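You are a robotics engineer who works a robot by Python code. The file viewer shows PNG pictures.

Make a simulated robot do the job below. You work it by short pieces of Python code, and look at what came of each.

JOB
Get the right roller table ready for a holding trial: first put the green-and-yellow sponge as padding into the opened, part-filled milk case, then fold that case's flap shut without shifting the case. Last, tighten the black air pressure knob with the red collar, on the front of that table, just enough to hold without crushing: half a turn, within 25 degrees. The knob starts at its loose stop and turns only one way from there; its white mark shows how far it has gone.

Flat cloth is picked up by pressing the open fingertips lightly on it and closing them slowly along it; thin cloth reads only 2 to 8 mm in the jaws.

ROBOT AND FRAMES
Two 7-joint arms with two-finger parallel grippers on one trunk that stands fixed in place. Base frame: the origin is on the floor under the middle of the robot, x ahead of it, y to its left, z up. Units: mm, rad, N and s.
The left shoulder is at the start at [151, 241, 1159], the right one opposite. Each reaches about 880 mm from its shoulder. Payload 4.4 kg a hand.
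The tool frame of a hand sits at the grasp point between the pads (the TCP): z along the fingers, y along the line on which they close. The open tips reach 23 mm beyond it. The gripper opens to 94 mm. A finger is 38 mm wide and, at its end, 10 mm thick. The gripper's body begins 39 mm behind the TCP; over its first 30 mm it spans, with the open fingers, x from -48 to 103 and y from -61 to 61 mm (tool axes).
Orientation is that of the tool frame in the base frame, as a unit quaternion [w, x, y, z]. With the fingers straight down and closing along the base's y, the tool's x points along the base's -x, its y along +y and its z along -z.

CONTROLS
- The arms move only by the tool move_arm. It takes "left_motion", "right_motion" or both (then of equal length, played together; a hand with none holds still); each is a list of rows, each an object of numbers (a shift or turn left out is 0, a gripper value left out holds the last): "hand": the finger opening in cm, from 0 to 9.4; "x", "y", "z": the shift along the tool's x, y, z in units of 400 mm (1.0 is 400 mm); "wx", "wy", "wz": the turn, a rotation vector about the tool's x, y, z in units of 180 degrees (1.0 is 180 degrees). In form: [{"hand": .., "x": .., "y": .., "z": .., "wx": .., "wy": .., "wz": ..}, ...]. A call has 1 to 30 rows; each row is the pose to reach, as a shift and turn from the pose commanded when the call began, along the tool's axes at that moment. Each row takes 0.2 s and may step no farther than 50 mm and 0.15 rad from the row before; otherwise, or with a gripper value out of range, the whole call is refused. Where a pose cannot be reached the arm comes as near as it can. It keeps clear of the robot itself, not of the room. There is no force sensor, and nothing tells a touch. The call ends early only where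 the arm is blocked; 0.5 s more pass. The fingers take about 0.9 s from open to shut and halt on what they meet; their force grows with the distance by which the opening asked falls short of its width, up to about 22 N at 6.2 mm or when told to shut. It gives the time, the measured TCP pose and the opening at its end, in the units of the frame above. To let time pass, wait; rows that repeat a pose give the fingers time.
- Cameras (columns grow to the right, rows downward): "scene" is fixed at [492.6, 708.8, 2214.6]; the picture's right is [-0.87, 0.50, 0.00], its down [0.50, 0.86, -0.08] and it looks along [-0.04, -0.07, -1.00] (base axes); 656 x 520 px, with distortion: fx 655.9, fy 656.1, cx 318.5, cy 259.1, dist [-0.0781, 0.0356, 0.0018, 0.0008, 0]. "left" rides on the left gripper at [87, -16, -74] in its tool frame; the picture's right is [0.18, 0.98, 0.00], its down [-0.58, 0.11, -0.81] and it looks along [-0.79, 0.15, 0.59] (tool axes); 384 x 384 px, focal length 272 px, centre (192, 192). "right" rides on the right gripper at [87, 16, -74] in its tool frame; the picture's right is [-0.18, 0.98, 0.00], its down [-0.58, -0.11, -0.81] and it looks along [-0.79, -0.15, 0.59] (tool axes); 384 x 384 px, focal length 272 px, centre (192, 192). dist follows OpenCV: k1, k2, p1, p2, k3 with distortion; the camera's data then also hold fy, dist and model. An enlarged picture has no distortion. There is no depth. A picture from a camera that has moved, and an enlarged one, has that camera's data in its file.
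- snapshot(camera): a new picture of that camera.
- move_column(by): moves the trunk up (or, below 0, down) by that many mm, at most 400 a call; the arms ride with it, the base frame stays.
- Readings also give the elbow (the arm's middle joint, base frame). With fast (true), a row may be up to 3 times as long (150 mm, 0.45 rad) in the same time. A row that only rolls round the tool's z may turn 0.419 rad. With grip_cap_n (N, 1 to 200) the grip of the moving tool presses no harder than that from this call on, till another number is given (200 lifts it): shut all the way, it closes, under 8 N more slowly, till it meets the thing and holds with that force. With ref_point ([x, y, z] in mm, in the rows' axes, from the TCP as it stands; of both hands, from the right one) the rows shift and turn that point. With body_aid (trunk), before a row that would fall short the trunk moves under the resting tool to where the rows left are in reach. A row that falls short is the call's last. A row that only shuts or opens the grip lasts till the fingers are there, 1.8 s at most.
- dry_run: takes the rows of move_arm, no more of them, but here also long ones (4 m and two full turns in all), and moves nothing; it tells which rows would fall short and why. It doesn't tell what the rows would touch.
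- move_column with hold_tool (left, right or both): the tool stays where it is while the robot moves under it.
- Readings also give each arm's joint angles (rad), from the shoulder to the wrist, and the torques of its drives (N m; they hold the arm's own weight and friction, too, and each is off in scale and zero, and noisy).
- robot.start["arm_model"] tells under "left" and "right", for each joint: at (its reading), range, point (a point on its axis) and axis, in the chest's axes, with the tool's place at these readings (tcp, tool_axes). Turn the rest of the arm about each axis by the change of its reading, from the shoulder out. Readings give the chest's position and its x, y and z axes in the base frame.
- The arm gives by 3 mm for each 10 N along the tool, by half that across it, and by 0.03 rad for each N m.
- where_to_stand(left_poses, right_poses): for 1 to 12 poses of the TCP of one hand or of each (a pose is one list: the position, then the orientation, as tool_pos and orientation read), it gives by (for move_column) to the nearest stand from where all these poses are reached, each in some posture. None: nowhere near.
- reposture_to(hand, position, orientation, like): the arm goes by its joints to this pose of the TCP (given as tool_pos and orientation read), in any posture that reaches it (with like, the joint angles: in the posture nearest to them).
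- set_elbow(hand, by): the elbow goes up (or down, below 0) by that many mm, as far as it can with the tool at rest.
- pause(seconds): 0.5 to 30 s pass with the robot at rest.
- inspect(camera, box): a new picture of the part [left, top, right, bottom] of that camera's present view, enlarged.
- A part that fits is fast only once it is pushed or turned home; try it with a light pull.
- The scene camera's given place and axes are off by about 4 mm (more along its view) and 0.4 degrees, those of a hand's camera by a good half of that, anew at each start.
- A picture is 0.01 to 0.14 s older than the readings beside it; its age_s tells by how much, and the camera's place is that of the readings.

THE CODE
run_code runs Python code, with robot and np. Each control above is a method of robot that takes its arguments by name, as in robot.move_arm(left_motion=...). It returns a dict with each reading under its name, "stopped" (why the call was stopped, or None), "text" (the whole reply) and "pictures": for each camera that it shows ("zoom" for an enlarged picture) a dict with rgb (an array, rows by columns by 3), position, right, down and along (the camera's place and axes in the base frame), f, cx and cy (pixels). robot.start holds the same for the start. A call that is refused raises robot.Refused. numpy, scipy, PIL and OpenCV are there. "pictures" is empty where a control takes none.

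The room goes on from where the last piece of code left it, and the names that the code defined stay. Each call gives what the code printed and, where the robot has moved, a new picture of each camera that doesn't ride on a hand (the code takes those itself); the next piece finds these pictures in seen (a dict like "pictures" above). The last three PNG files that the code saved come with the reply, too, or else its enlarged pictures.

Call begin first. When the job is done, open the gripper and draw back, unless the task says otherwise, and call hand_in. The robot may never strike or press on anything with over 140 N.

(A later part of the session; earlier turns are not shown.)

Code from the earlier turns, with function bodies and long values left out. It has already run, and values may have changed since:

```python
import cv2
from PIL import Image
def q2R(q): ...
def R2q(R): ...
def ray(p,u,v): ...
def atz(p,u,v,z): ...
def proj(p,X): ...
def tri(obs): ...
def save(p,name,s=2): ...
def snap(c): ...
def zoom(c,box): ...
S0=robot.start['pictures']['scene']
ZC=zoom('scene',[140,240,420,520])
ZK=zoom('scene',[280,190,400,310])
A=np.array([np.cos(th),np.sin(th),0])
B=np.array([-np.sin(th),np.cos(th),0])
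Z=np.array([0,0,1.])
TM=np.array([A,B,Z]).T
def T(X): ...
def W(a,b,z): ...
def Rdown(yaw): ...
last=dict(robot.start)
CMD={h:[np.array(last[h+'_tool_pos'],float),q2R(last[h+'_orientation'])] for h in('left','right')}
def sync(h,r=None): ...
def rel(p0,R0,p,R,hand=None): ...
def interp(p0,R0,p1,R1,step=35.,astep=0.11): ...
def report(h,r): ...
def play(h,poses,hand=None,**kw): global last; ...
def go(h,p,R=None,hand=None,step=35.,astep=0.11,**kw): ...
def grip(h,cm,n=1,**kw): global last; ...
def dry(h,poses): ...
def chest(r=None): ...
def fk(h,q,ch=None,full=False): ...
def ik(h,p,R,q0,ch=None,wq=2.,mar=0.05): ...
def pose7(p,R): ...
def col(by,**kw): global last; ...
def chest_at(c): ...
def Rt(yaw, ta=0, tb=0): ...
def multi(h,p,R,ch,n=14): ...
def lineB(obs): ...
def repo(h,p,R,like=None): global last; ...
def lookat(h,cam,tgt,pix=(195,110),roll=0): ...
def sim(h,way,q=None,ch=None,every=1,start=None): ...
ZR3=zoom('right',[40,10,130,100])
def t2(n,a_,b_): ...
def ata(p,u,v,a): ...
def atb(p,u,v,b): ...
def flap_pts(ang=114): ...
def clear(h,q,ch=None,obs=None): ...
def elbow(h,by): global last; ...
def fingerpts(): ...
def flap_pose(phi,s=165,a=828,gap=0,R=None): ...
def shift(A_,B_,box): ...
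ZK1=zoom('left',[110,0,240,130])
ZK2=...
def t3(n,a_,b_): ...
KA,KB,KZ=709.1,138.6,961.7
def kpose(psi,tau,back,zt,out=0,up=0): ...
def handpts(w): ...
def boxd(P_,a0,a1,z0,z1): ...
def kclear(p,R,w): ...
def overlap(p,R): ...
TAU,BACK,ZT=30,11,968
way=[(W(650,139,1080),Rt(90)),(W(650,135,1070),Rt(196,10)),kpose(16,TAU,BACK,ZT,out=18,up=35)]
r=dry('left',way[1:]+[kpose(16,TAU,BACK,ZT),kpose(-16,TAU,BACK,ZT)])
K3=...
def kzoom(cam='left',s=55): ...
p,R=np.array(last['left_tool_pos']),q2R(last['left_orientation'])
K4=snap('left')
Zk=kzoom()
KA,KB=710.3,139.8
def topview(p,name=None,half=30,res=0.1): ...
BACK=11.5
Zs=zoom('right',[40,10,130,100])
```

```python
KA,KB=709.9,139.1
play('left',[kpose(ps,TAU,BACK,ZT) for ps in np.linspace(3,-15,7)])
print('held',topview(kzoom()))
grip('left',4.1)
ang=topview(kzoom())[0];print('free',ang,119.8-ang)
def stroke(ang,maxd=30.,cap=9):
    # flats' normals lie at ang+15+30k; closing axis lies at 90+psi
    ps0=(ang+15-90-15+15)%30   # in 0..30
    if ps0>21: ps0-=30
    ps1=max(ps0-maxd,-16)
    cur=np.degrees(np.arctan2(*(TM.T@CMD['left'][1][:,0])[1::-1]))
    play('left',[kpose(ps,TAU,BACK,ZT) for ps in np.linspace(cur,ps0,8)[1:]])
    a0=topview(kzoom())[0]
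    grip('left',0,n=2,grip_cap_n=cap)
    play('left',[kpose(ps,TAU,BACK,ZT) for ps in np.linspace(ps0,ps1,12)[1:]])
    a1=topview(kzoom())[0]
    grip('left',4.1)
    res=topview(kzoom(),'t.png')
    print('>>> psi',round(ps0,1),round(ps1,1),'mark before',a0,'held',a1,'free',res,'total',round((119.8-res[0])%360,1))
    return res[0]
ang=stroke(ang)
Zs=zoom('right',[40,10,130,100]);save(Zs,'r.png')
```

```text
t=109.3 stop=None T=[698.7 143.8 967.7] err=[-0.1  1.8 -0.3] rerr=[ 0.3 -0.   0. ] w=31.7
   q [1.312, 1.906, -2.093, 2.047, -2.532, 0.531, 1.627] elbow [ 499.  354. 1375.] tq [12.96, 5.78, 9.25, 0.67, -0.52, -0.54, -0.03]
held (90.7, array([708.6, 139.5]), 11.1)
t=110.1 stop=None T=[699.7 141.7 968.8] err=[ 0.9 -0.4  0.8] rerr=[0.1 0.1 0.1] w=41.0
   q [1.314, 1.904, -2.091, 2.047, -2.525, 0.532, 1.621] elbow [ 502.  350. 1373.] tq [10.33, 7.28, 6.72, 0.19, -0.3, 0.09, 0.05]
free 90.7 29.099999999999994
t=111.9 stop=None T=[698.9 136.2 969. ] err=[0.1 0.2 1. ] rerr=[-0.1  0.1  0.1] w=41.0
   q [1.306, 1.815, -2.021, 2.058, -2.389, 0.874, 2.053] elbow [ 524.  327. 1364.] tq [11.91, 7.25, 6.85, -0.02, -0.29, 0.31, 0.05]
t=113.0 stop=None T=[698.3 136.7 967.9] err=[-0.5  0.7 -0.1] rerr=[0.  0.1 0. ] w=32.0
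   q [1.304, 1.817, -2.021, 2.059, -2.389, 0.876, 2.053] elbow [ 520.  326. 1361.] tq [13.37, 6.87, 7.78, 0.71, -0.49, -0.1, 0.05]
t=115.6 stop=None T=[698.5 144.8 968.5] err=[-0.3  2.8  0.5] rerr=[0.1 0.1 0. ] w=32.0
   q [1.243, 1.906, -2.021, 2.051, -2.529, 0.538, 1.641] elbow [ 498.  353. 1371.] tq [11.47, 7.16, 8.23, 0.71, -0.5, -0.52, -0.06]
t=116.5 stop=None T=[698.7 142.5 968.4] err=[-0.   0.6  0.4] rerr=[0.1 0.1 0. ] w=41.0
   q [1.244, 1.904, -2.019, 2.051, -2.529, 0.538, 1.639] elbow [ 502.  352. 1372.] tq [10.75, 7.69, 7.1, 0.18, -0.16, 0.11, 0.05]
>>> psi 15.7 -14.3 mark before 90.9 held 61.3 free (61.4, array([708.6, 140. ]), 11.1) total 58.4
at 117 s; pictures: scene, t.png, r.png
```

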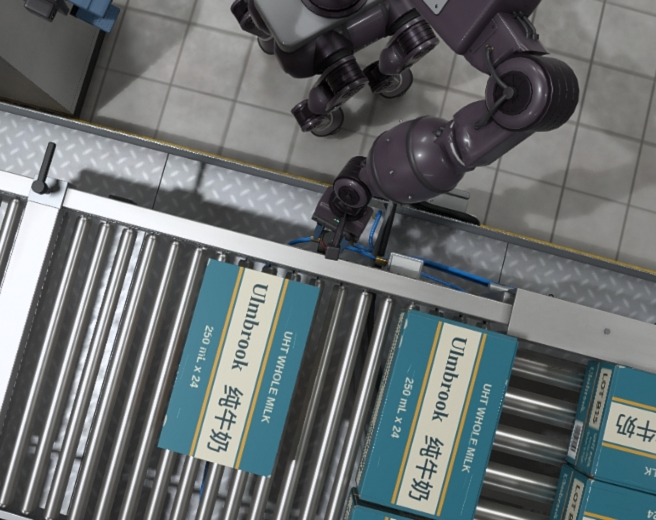

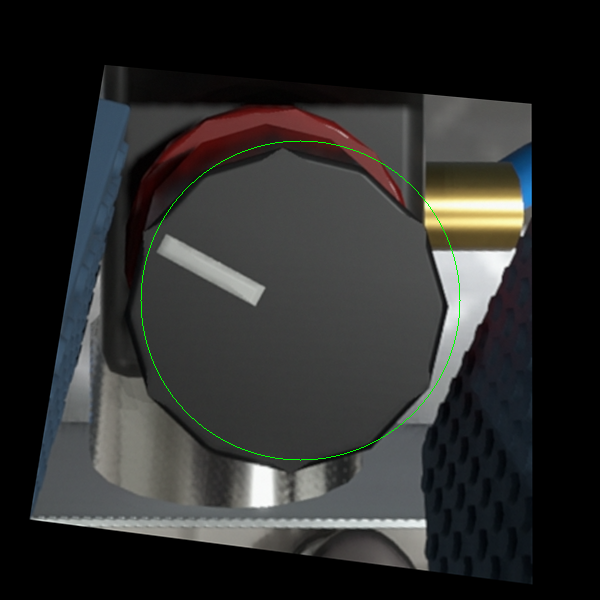

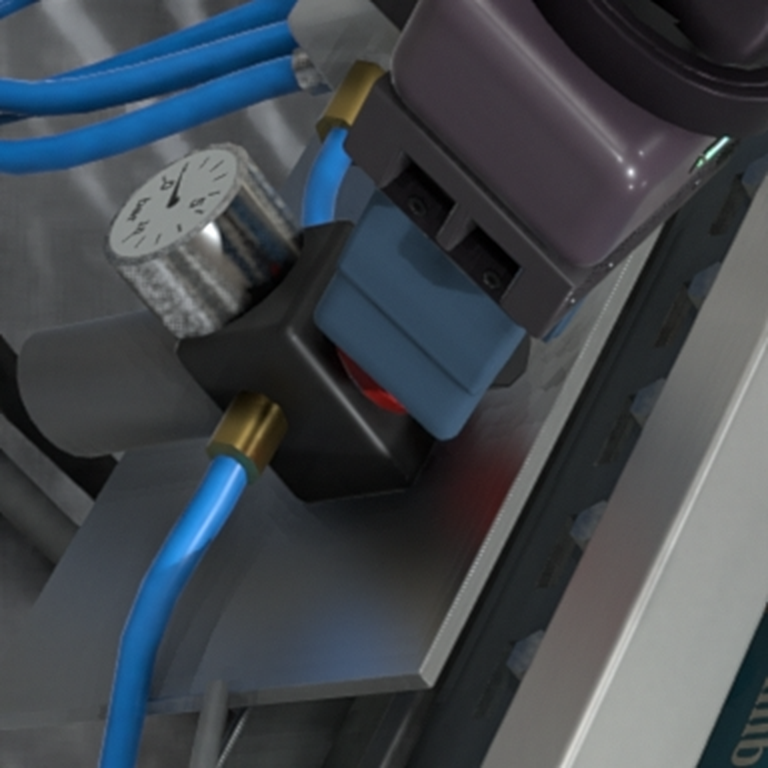

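```python
KA,KB=709.3,139.9
BACK=11
for i in range(2):
    a_old=ang;ang=stroke(ang)
    if not 22<(a_old-ang)%360<36: print('unexpected');break
Zs=zoom('right',[40,10,130,100]);save(Zs,'r.png')
```

```text
t=118.2 stop=None T=[697.2 136.9 967.8] err=[-1.5  0.1 -0.2] rerr=[-0.2 -0.   0. ] w=41.0
   q [1.241, 1.817, -1.951, 2.061, -2.388, 0.885, 2.059] elbow [ 522.  331. 1361.] tq [12.84, 8.2, 7.11, 0.02, -0.3, 0.25, 0.02]
t=119.8 stop=None T=[697.3 137.6 968. ] err=[-1.4  0.8  0. ] rerr=[-0.1  0.  -0.1] w=31.8
   q [1.241, 1.817, -1.951, 2.059, -2.386, 0.887, 2.059] elbow [ 522.  331. 1361.] tq [12.25, 8.59, 7.32, 0.5, -0.43, 0.11, 0.02]
t=122.3 stop=None T=[697.7 143.6 968.1] err=[-0.9  1.1  0.1] rerr=[0.3 0.2 0.1] w=31.9
   q [1.178, 1.904, -1.953, 2.054, -2.529, 0.55, 1.653] elbow [ 501.  355. 1372.] tq [11.55, 7.62, 8.12, 0.49, -0.4, -0.45, -0.06]
t=123.3 stop=None T=[698.  142.2 968.1] err=[-0.6 -0.3  0.1] rerr=[0.3 0.3 0. ] w=40.8
   q [1.178, 1.902, -1.951, 2.054, -2.529, 0.552, 1.653] elbow [ 501.  355. 1372.] tq [10.06, 9.4, 6.71, 0.04, -0.28, 0.08, 0.05]
>>> psi 16.4 -13.6 mark before 62.5 held 31.8 free (31.7, array([710. , 139.7]), 11.2) total 88.1
t=125.0 stop=None T=[697.6 138.4 966.8] err=[-1.2  1.7 -1.2] rerr=[-0.1  0.   0. ] w=40.8
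   q [1.18, 1.82, -1.883, 2.063, -2.379, 0.897, 2.054] elbow [ 521.  329. 1358.] tq [12.85, 9.06, 7.09, 0.05, -0.29, 0.29, 0.04]
t=126.4 stop=None T=[697.8 138.2 966.8] err=[-1.   1.5 -1.2] rerr=[-0.1  0.   0. ] w=31.8
   q [1.182, 1.819, -1.883, 2.061, -2.377, 0.897, 2.054] elbow [ 522.  330. 1360.] tq [12.07, 8.88, 6.88, 0.09, -0.26, 0.28, 0.0]
t=129.0 stop=None T=[697.4 143.4 969.2] err=[-1.2  1.   1.2] rerr=[ 0.2 -0.2 -0.1] w=32.2
   q [1.119, 1.906, -1.888, 2.054, -2.506, 0.55, 1.641] elbow [ 499.  354. 1374.] tq [11.62, 8.67, 7.64, 0.43, -0.44, -0.43, -0.03]
t=130.0 stop=None T=[699.  142.7 968.1] err=[0.4 0.3 0.1] rerr=[ 0.2 -0.2 -0.1] w=41.0
   q [1.119, 1.904, -1.887, 2.054, -2.506, 0.552, 1.641] elbow [ 499.  354. 1374.] tq [10.47, 9.52, 6.88, 0.14, -0.21, 0.14, 0.06]
>>> psi 16.7 -13.3 mark before 33.3 held 2.4 free (2.5, array([709.1, 139. ]), 11.3) total 117.3
at 130 s; pictures: scene, t.png, r.png
```

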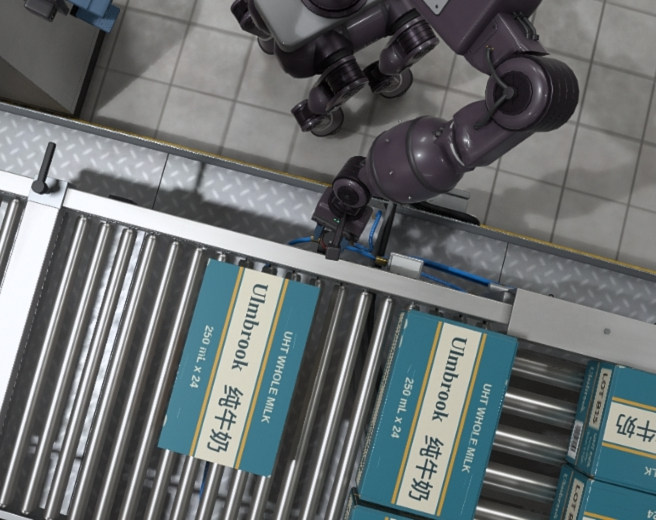

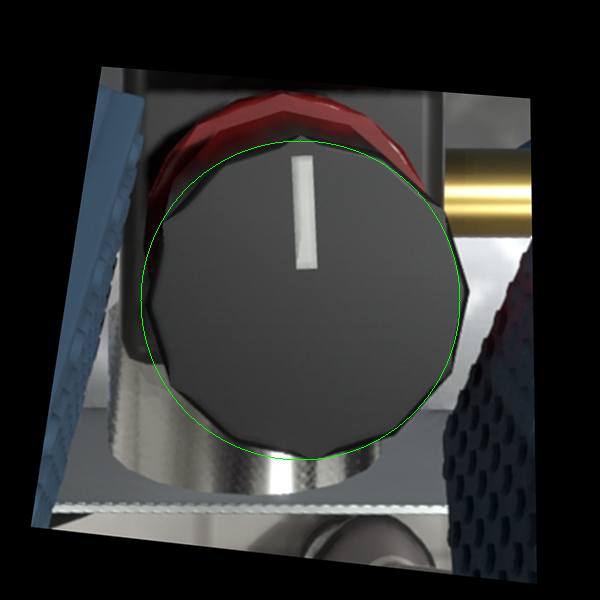

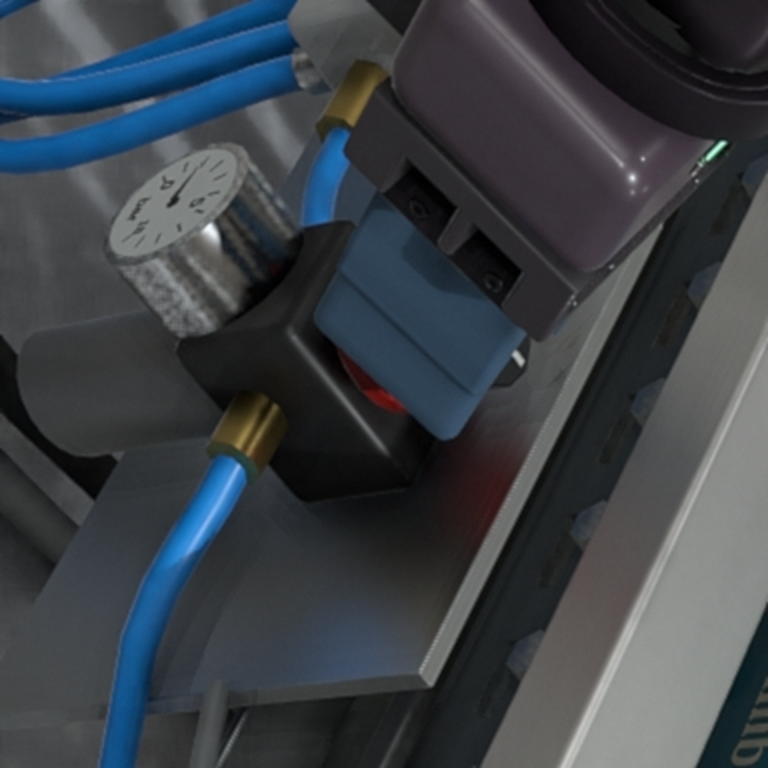

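```python
for i in range(2):
    a_old=ang;left_=180-(119.8-ang)%360
    ang=stroke(ang,maxd=min(32.5,left_))
    if not 22<(a_old-ang)%360<36: print('unexpected');break
Zs=zoom('right',[40,10,130,100]);save(Zs,'r.png')
```

```text
t=131.8 stop=None T=[698.3 137.3 967.3] err=[-0.5  0.7 -0.7] rerr=[-0.2 -0.1 -0.1] w=41.0
   q [1.122, 1.819, -1.819, 2.059, -2.367, 0.902, 2.056] elbow [ 521.  332. 1358.] tq [11.75, 9.76, 7.0, 0.1, -0.35, 0.29, 0.02]
t=133.2 stop=None T=[698.4 137.2 967.2] err=[-0.4  0.6 -0.8] rerr=[-0.2 -0.1 -0.1] w=32.1
   q [1.122, 1.817, -1.819, 2.058, -2.367, 0.902, 2.056] elbow [ 521.  332. 1358.] tq [12.23, 9.97, 6.86, 0.28, -0.27, 0.29, 0.03]
t=135.7 stop=None T=[699.3 145.6 966.7] err=[ 0.6  2.9 -1.3] rerr=[ 0.3 -0.3 -0.3] w=31.8
   q [1.056, 1.906, -1.826, 2.051, -2.501, 0.534, 1.613] elbow [ 501.  355. 1378.] tq [12.82, 10.47, 8.98, 0.23, -0.54, -0.33, -0.02]
t=136.4 stop=None T=[698.  141.9 968.3] err=[-0.7 -0.9  0.3] rerr=[ 0.1  0.  -0.1] w=40.9
   q [1.054, 1.908, -1.824, 2.053, -2.512, 0.531, 1.618] elbow [ 501.  355. 1378.] tq [9.36, 11.33, 6.64, 0.12, -0.32, -0.01, 0.05]
>>> psi 17.5 -15.0 mark before 2.5 held -29.4 free (-29.6, array([710.3, 141.5]), 11.3) total 149.4
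t=138.3 stop=None T=[698.4 137.3 967.1] err=[-0.3  0.3 -0.9] rerr=[-0.2 -0.  -0. ] w=40.9
   q [1.061, 1.827, -1.758, 2.063, -2.379, 0.885, 2.025] elbow [ 520.  337. 1358.] tq [12.17, 10.59, 7.14, 0.14, -0.26, 0.28, 0.04]
t=139.5 stop=None T=[698.5 137.3 967.1] err=[-0.2  0.4 -0.9] rerr=[-0.2 -0.  -0. ] w=31.8
   q [1.061, 1.827, -1.758, 2.063, -2.379, 0.887, 2.026] elbow [ 520.  337. 1358.] tq [12.14, 10.87, 7.09, 0.35, -0.34, 0.2, 0.03]
t=142.1 stop=None T=[698.6 144.1 967. ] err=[-0.1  1.3 -1. ] rerr=[0.2 0.1 0. ] w=31.7
   q [0.997, 1.908, -1.768, 2.053, -2.512, 0.529, 1.616] elbow [ 497.  358. 1371.] tq [11.02, 11.02, 7.95, 0.57, -0.55, -0.35, -0.05]
t=142.8 stop=None T=[697.1 143.6 968.2] err=[-1.6  0.8  0.2] rerr=[0.1 0.  0. ] w=40.9
   q [0.997, 1.906, -1.766, 2.053, -2.51, 0.529, 1.614] elbow [ 503.  356. 1372.] tq [10.34, 11.78, 6.73, 0.05, -0.21, 0.1, 0.04]
>>> psi 15.4 -15.2 mark before -29.4 held -59.9 free (-59.8, array([709.8, 139.9]), 11.3) total 179.6
at 143 s; pictures: scene, t.png, r.png
```

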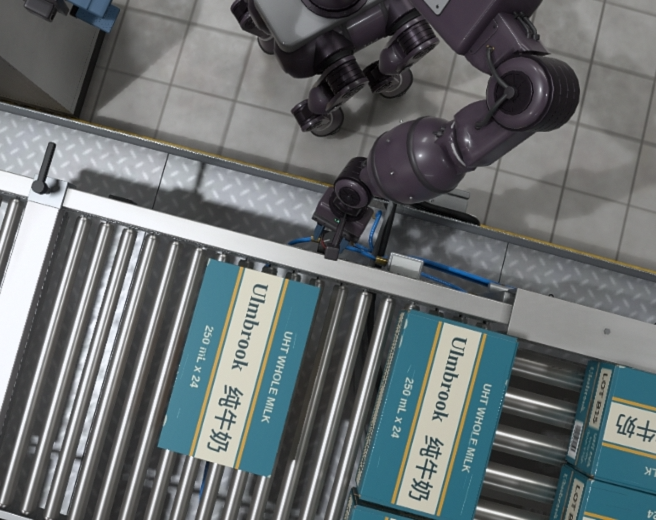

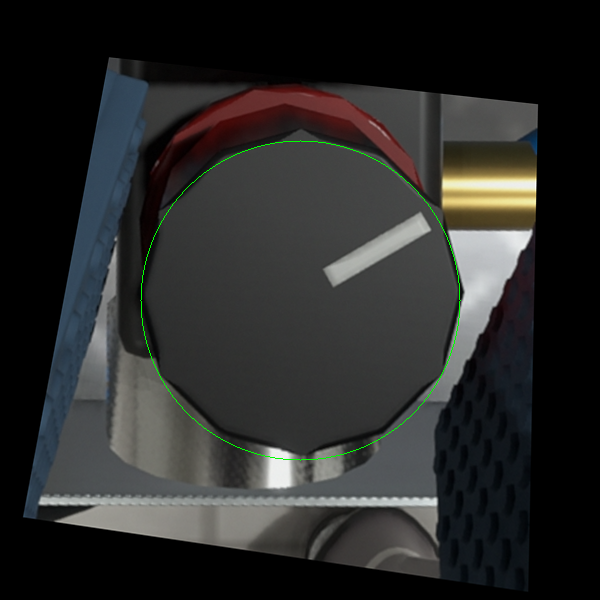

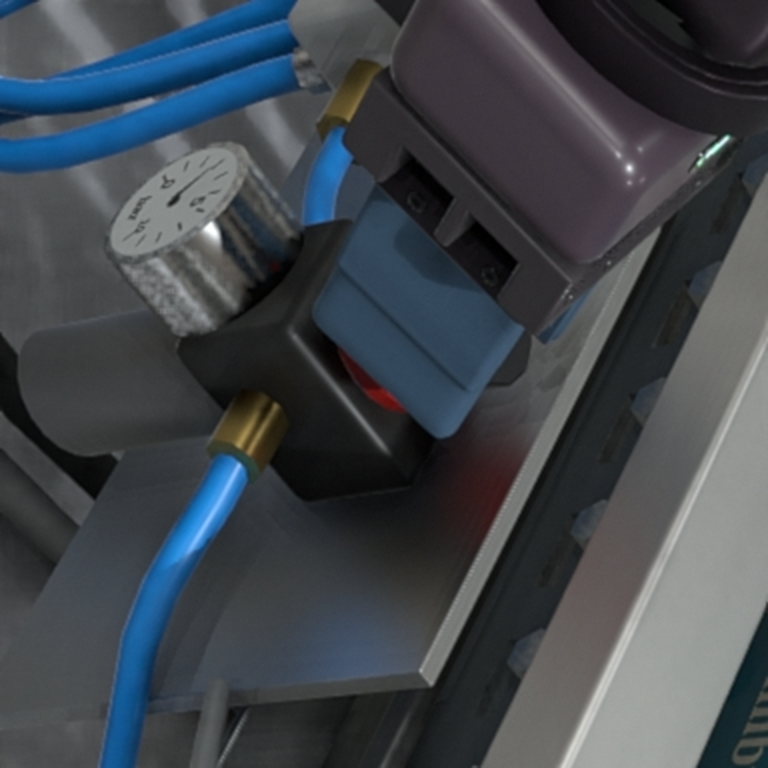

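```python
go('left',*kpose(-15,TAU,BACK,ZT,out=26,up=45),step=9)
go('left',W(600,170,1150),Rt(170,10),step=25)
go('left',W(570,200,1220),Rt(170,0),hand=9.4,grip_cap_n=200)
robot.pause(seconds=5)
ZKe=zoom('scene',[280,190,400,310]);print('scene',topview(ZKe),'start',topview(ZK))
print('right',topview(kzoom('right',25)))
ZCe=zoom('scene',[140,240,420,520])
Zs=zoom('right',[30,10,240,220]);save(Zs,'r.png');save(ZKe,'k.png',1)
a=np.array(ZC['rgb']).astype(np.uint8);b=np.array(ZCe['rgb']).astype(np.uint8).copy()
for uv in [(200,34),(103,380),(309,436),(399,88)]: cv2.circle(b,uv,3,(255,0,0),-1)
Image.fromarray(b).save('c.png')
Se=snap('scene');print('neighbours',shift(S0,Se,(440,400,480,480)),shift(S0,Se,(575,380,630,470)),shift(S0,Se,(25,140,65,200)))
```

```text
t=144.5 stop=None T=[ 673.5  150.3 1014. ] err=[-0.   0.9  1. ] rerr=[0.1 0.1 0.2] w=40.9
   q [1.012, 2.044, -1.716, 2.183, -2.403, 0.571, 1.504] elbow [ 464.  377. 1403.] tq [7.16, 10.37, 6.84, -0.21, -0.33, -0.09, 0.04]
t=146.5 stop=None T=[ 600.4  171.1 1147.7] err=[ 0.4  1.1 -2.3] rerr=[-0.3  0.1  0.1] w=40.9
   q [1.108, 2.354, -1.417, 2.318, -1.457, 1.016, 0.873] elbow [ 365.  412. 1454.] tq [1.84, 7.54, 7.46, -1.82, -0.14, -0.11, 0.03]
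t=147.7 stop=None T=[ 570.2  200.9 1220.6] err=[0.2 0.9 0.6] rerr=[0.1 0.  0. ] w=93.5
   q [1.178, 2.489, -1.316, 2.26, -1.138, 1.306, 0.642] elbow [ 319.  427. 1458.] tq [-0.9, 5.97, 7.92, -2.68, -0.01, 0.07, 0.05]
scene (-60.0, array([713.6, 138.7]), 9.0) start (119.8, array([714.6, 137. ]), 11.1)
right (-59.2, array([707.5, 138.6]), 10.9)
neighbours (0, 0, 1.0) (0, 0, 1.0) (0, 0, 1.0)
at 153 s; pictures: scene, r.png, k.png, c.png
```

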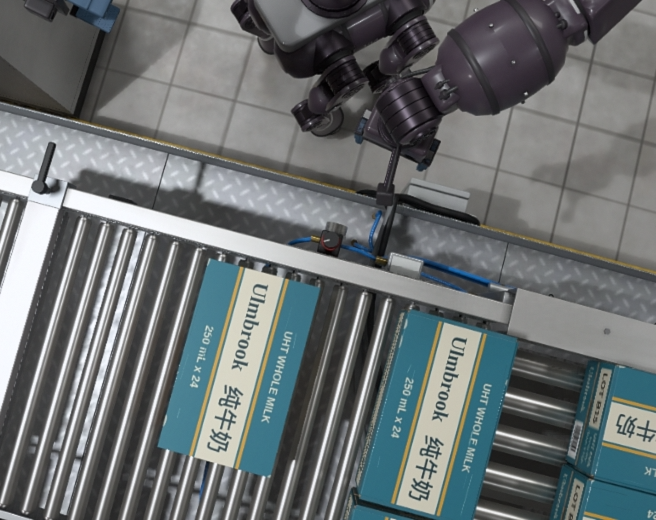

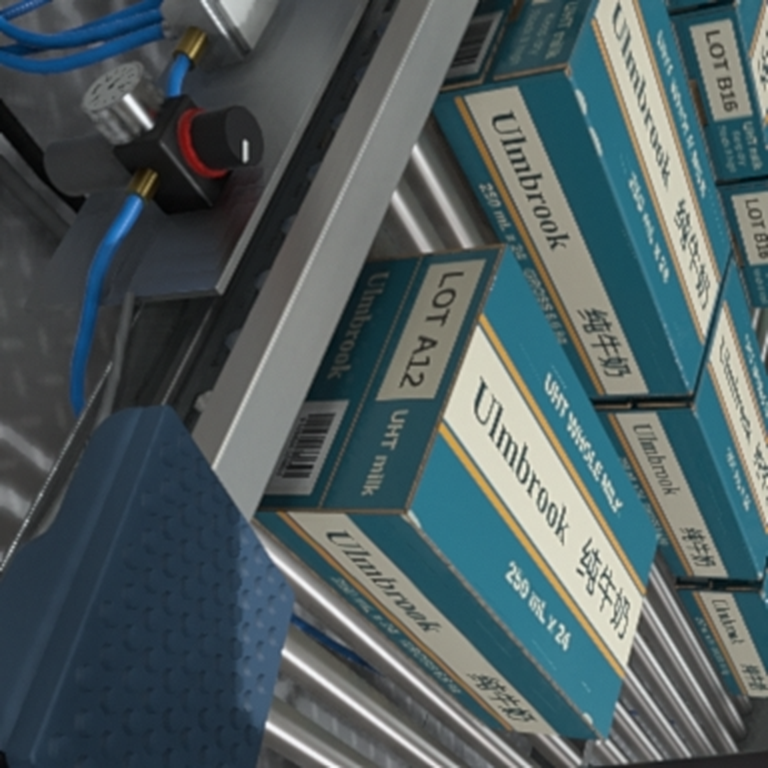

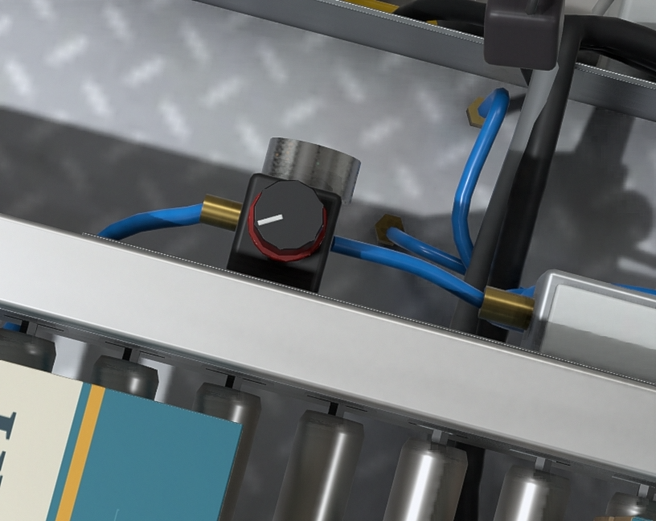

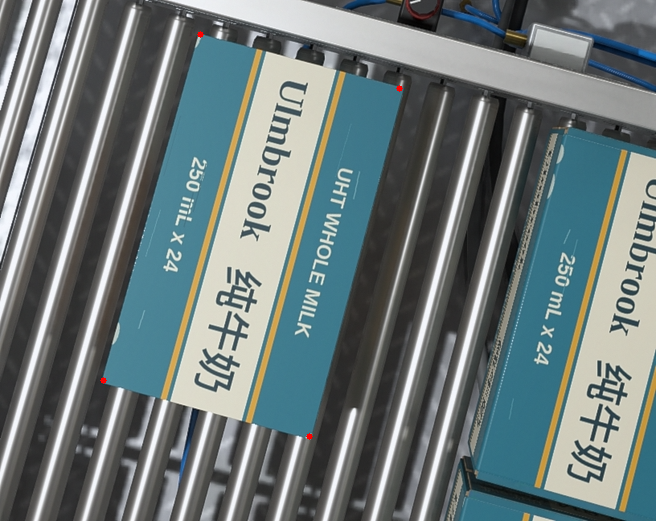

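Request:
hand_in()

```text
Handed in.
```

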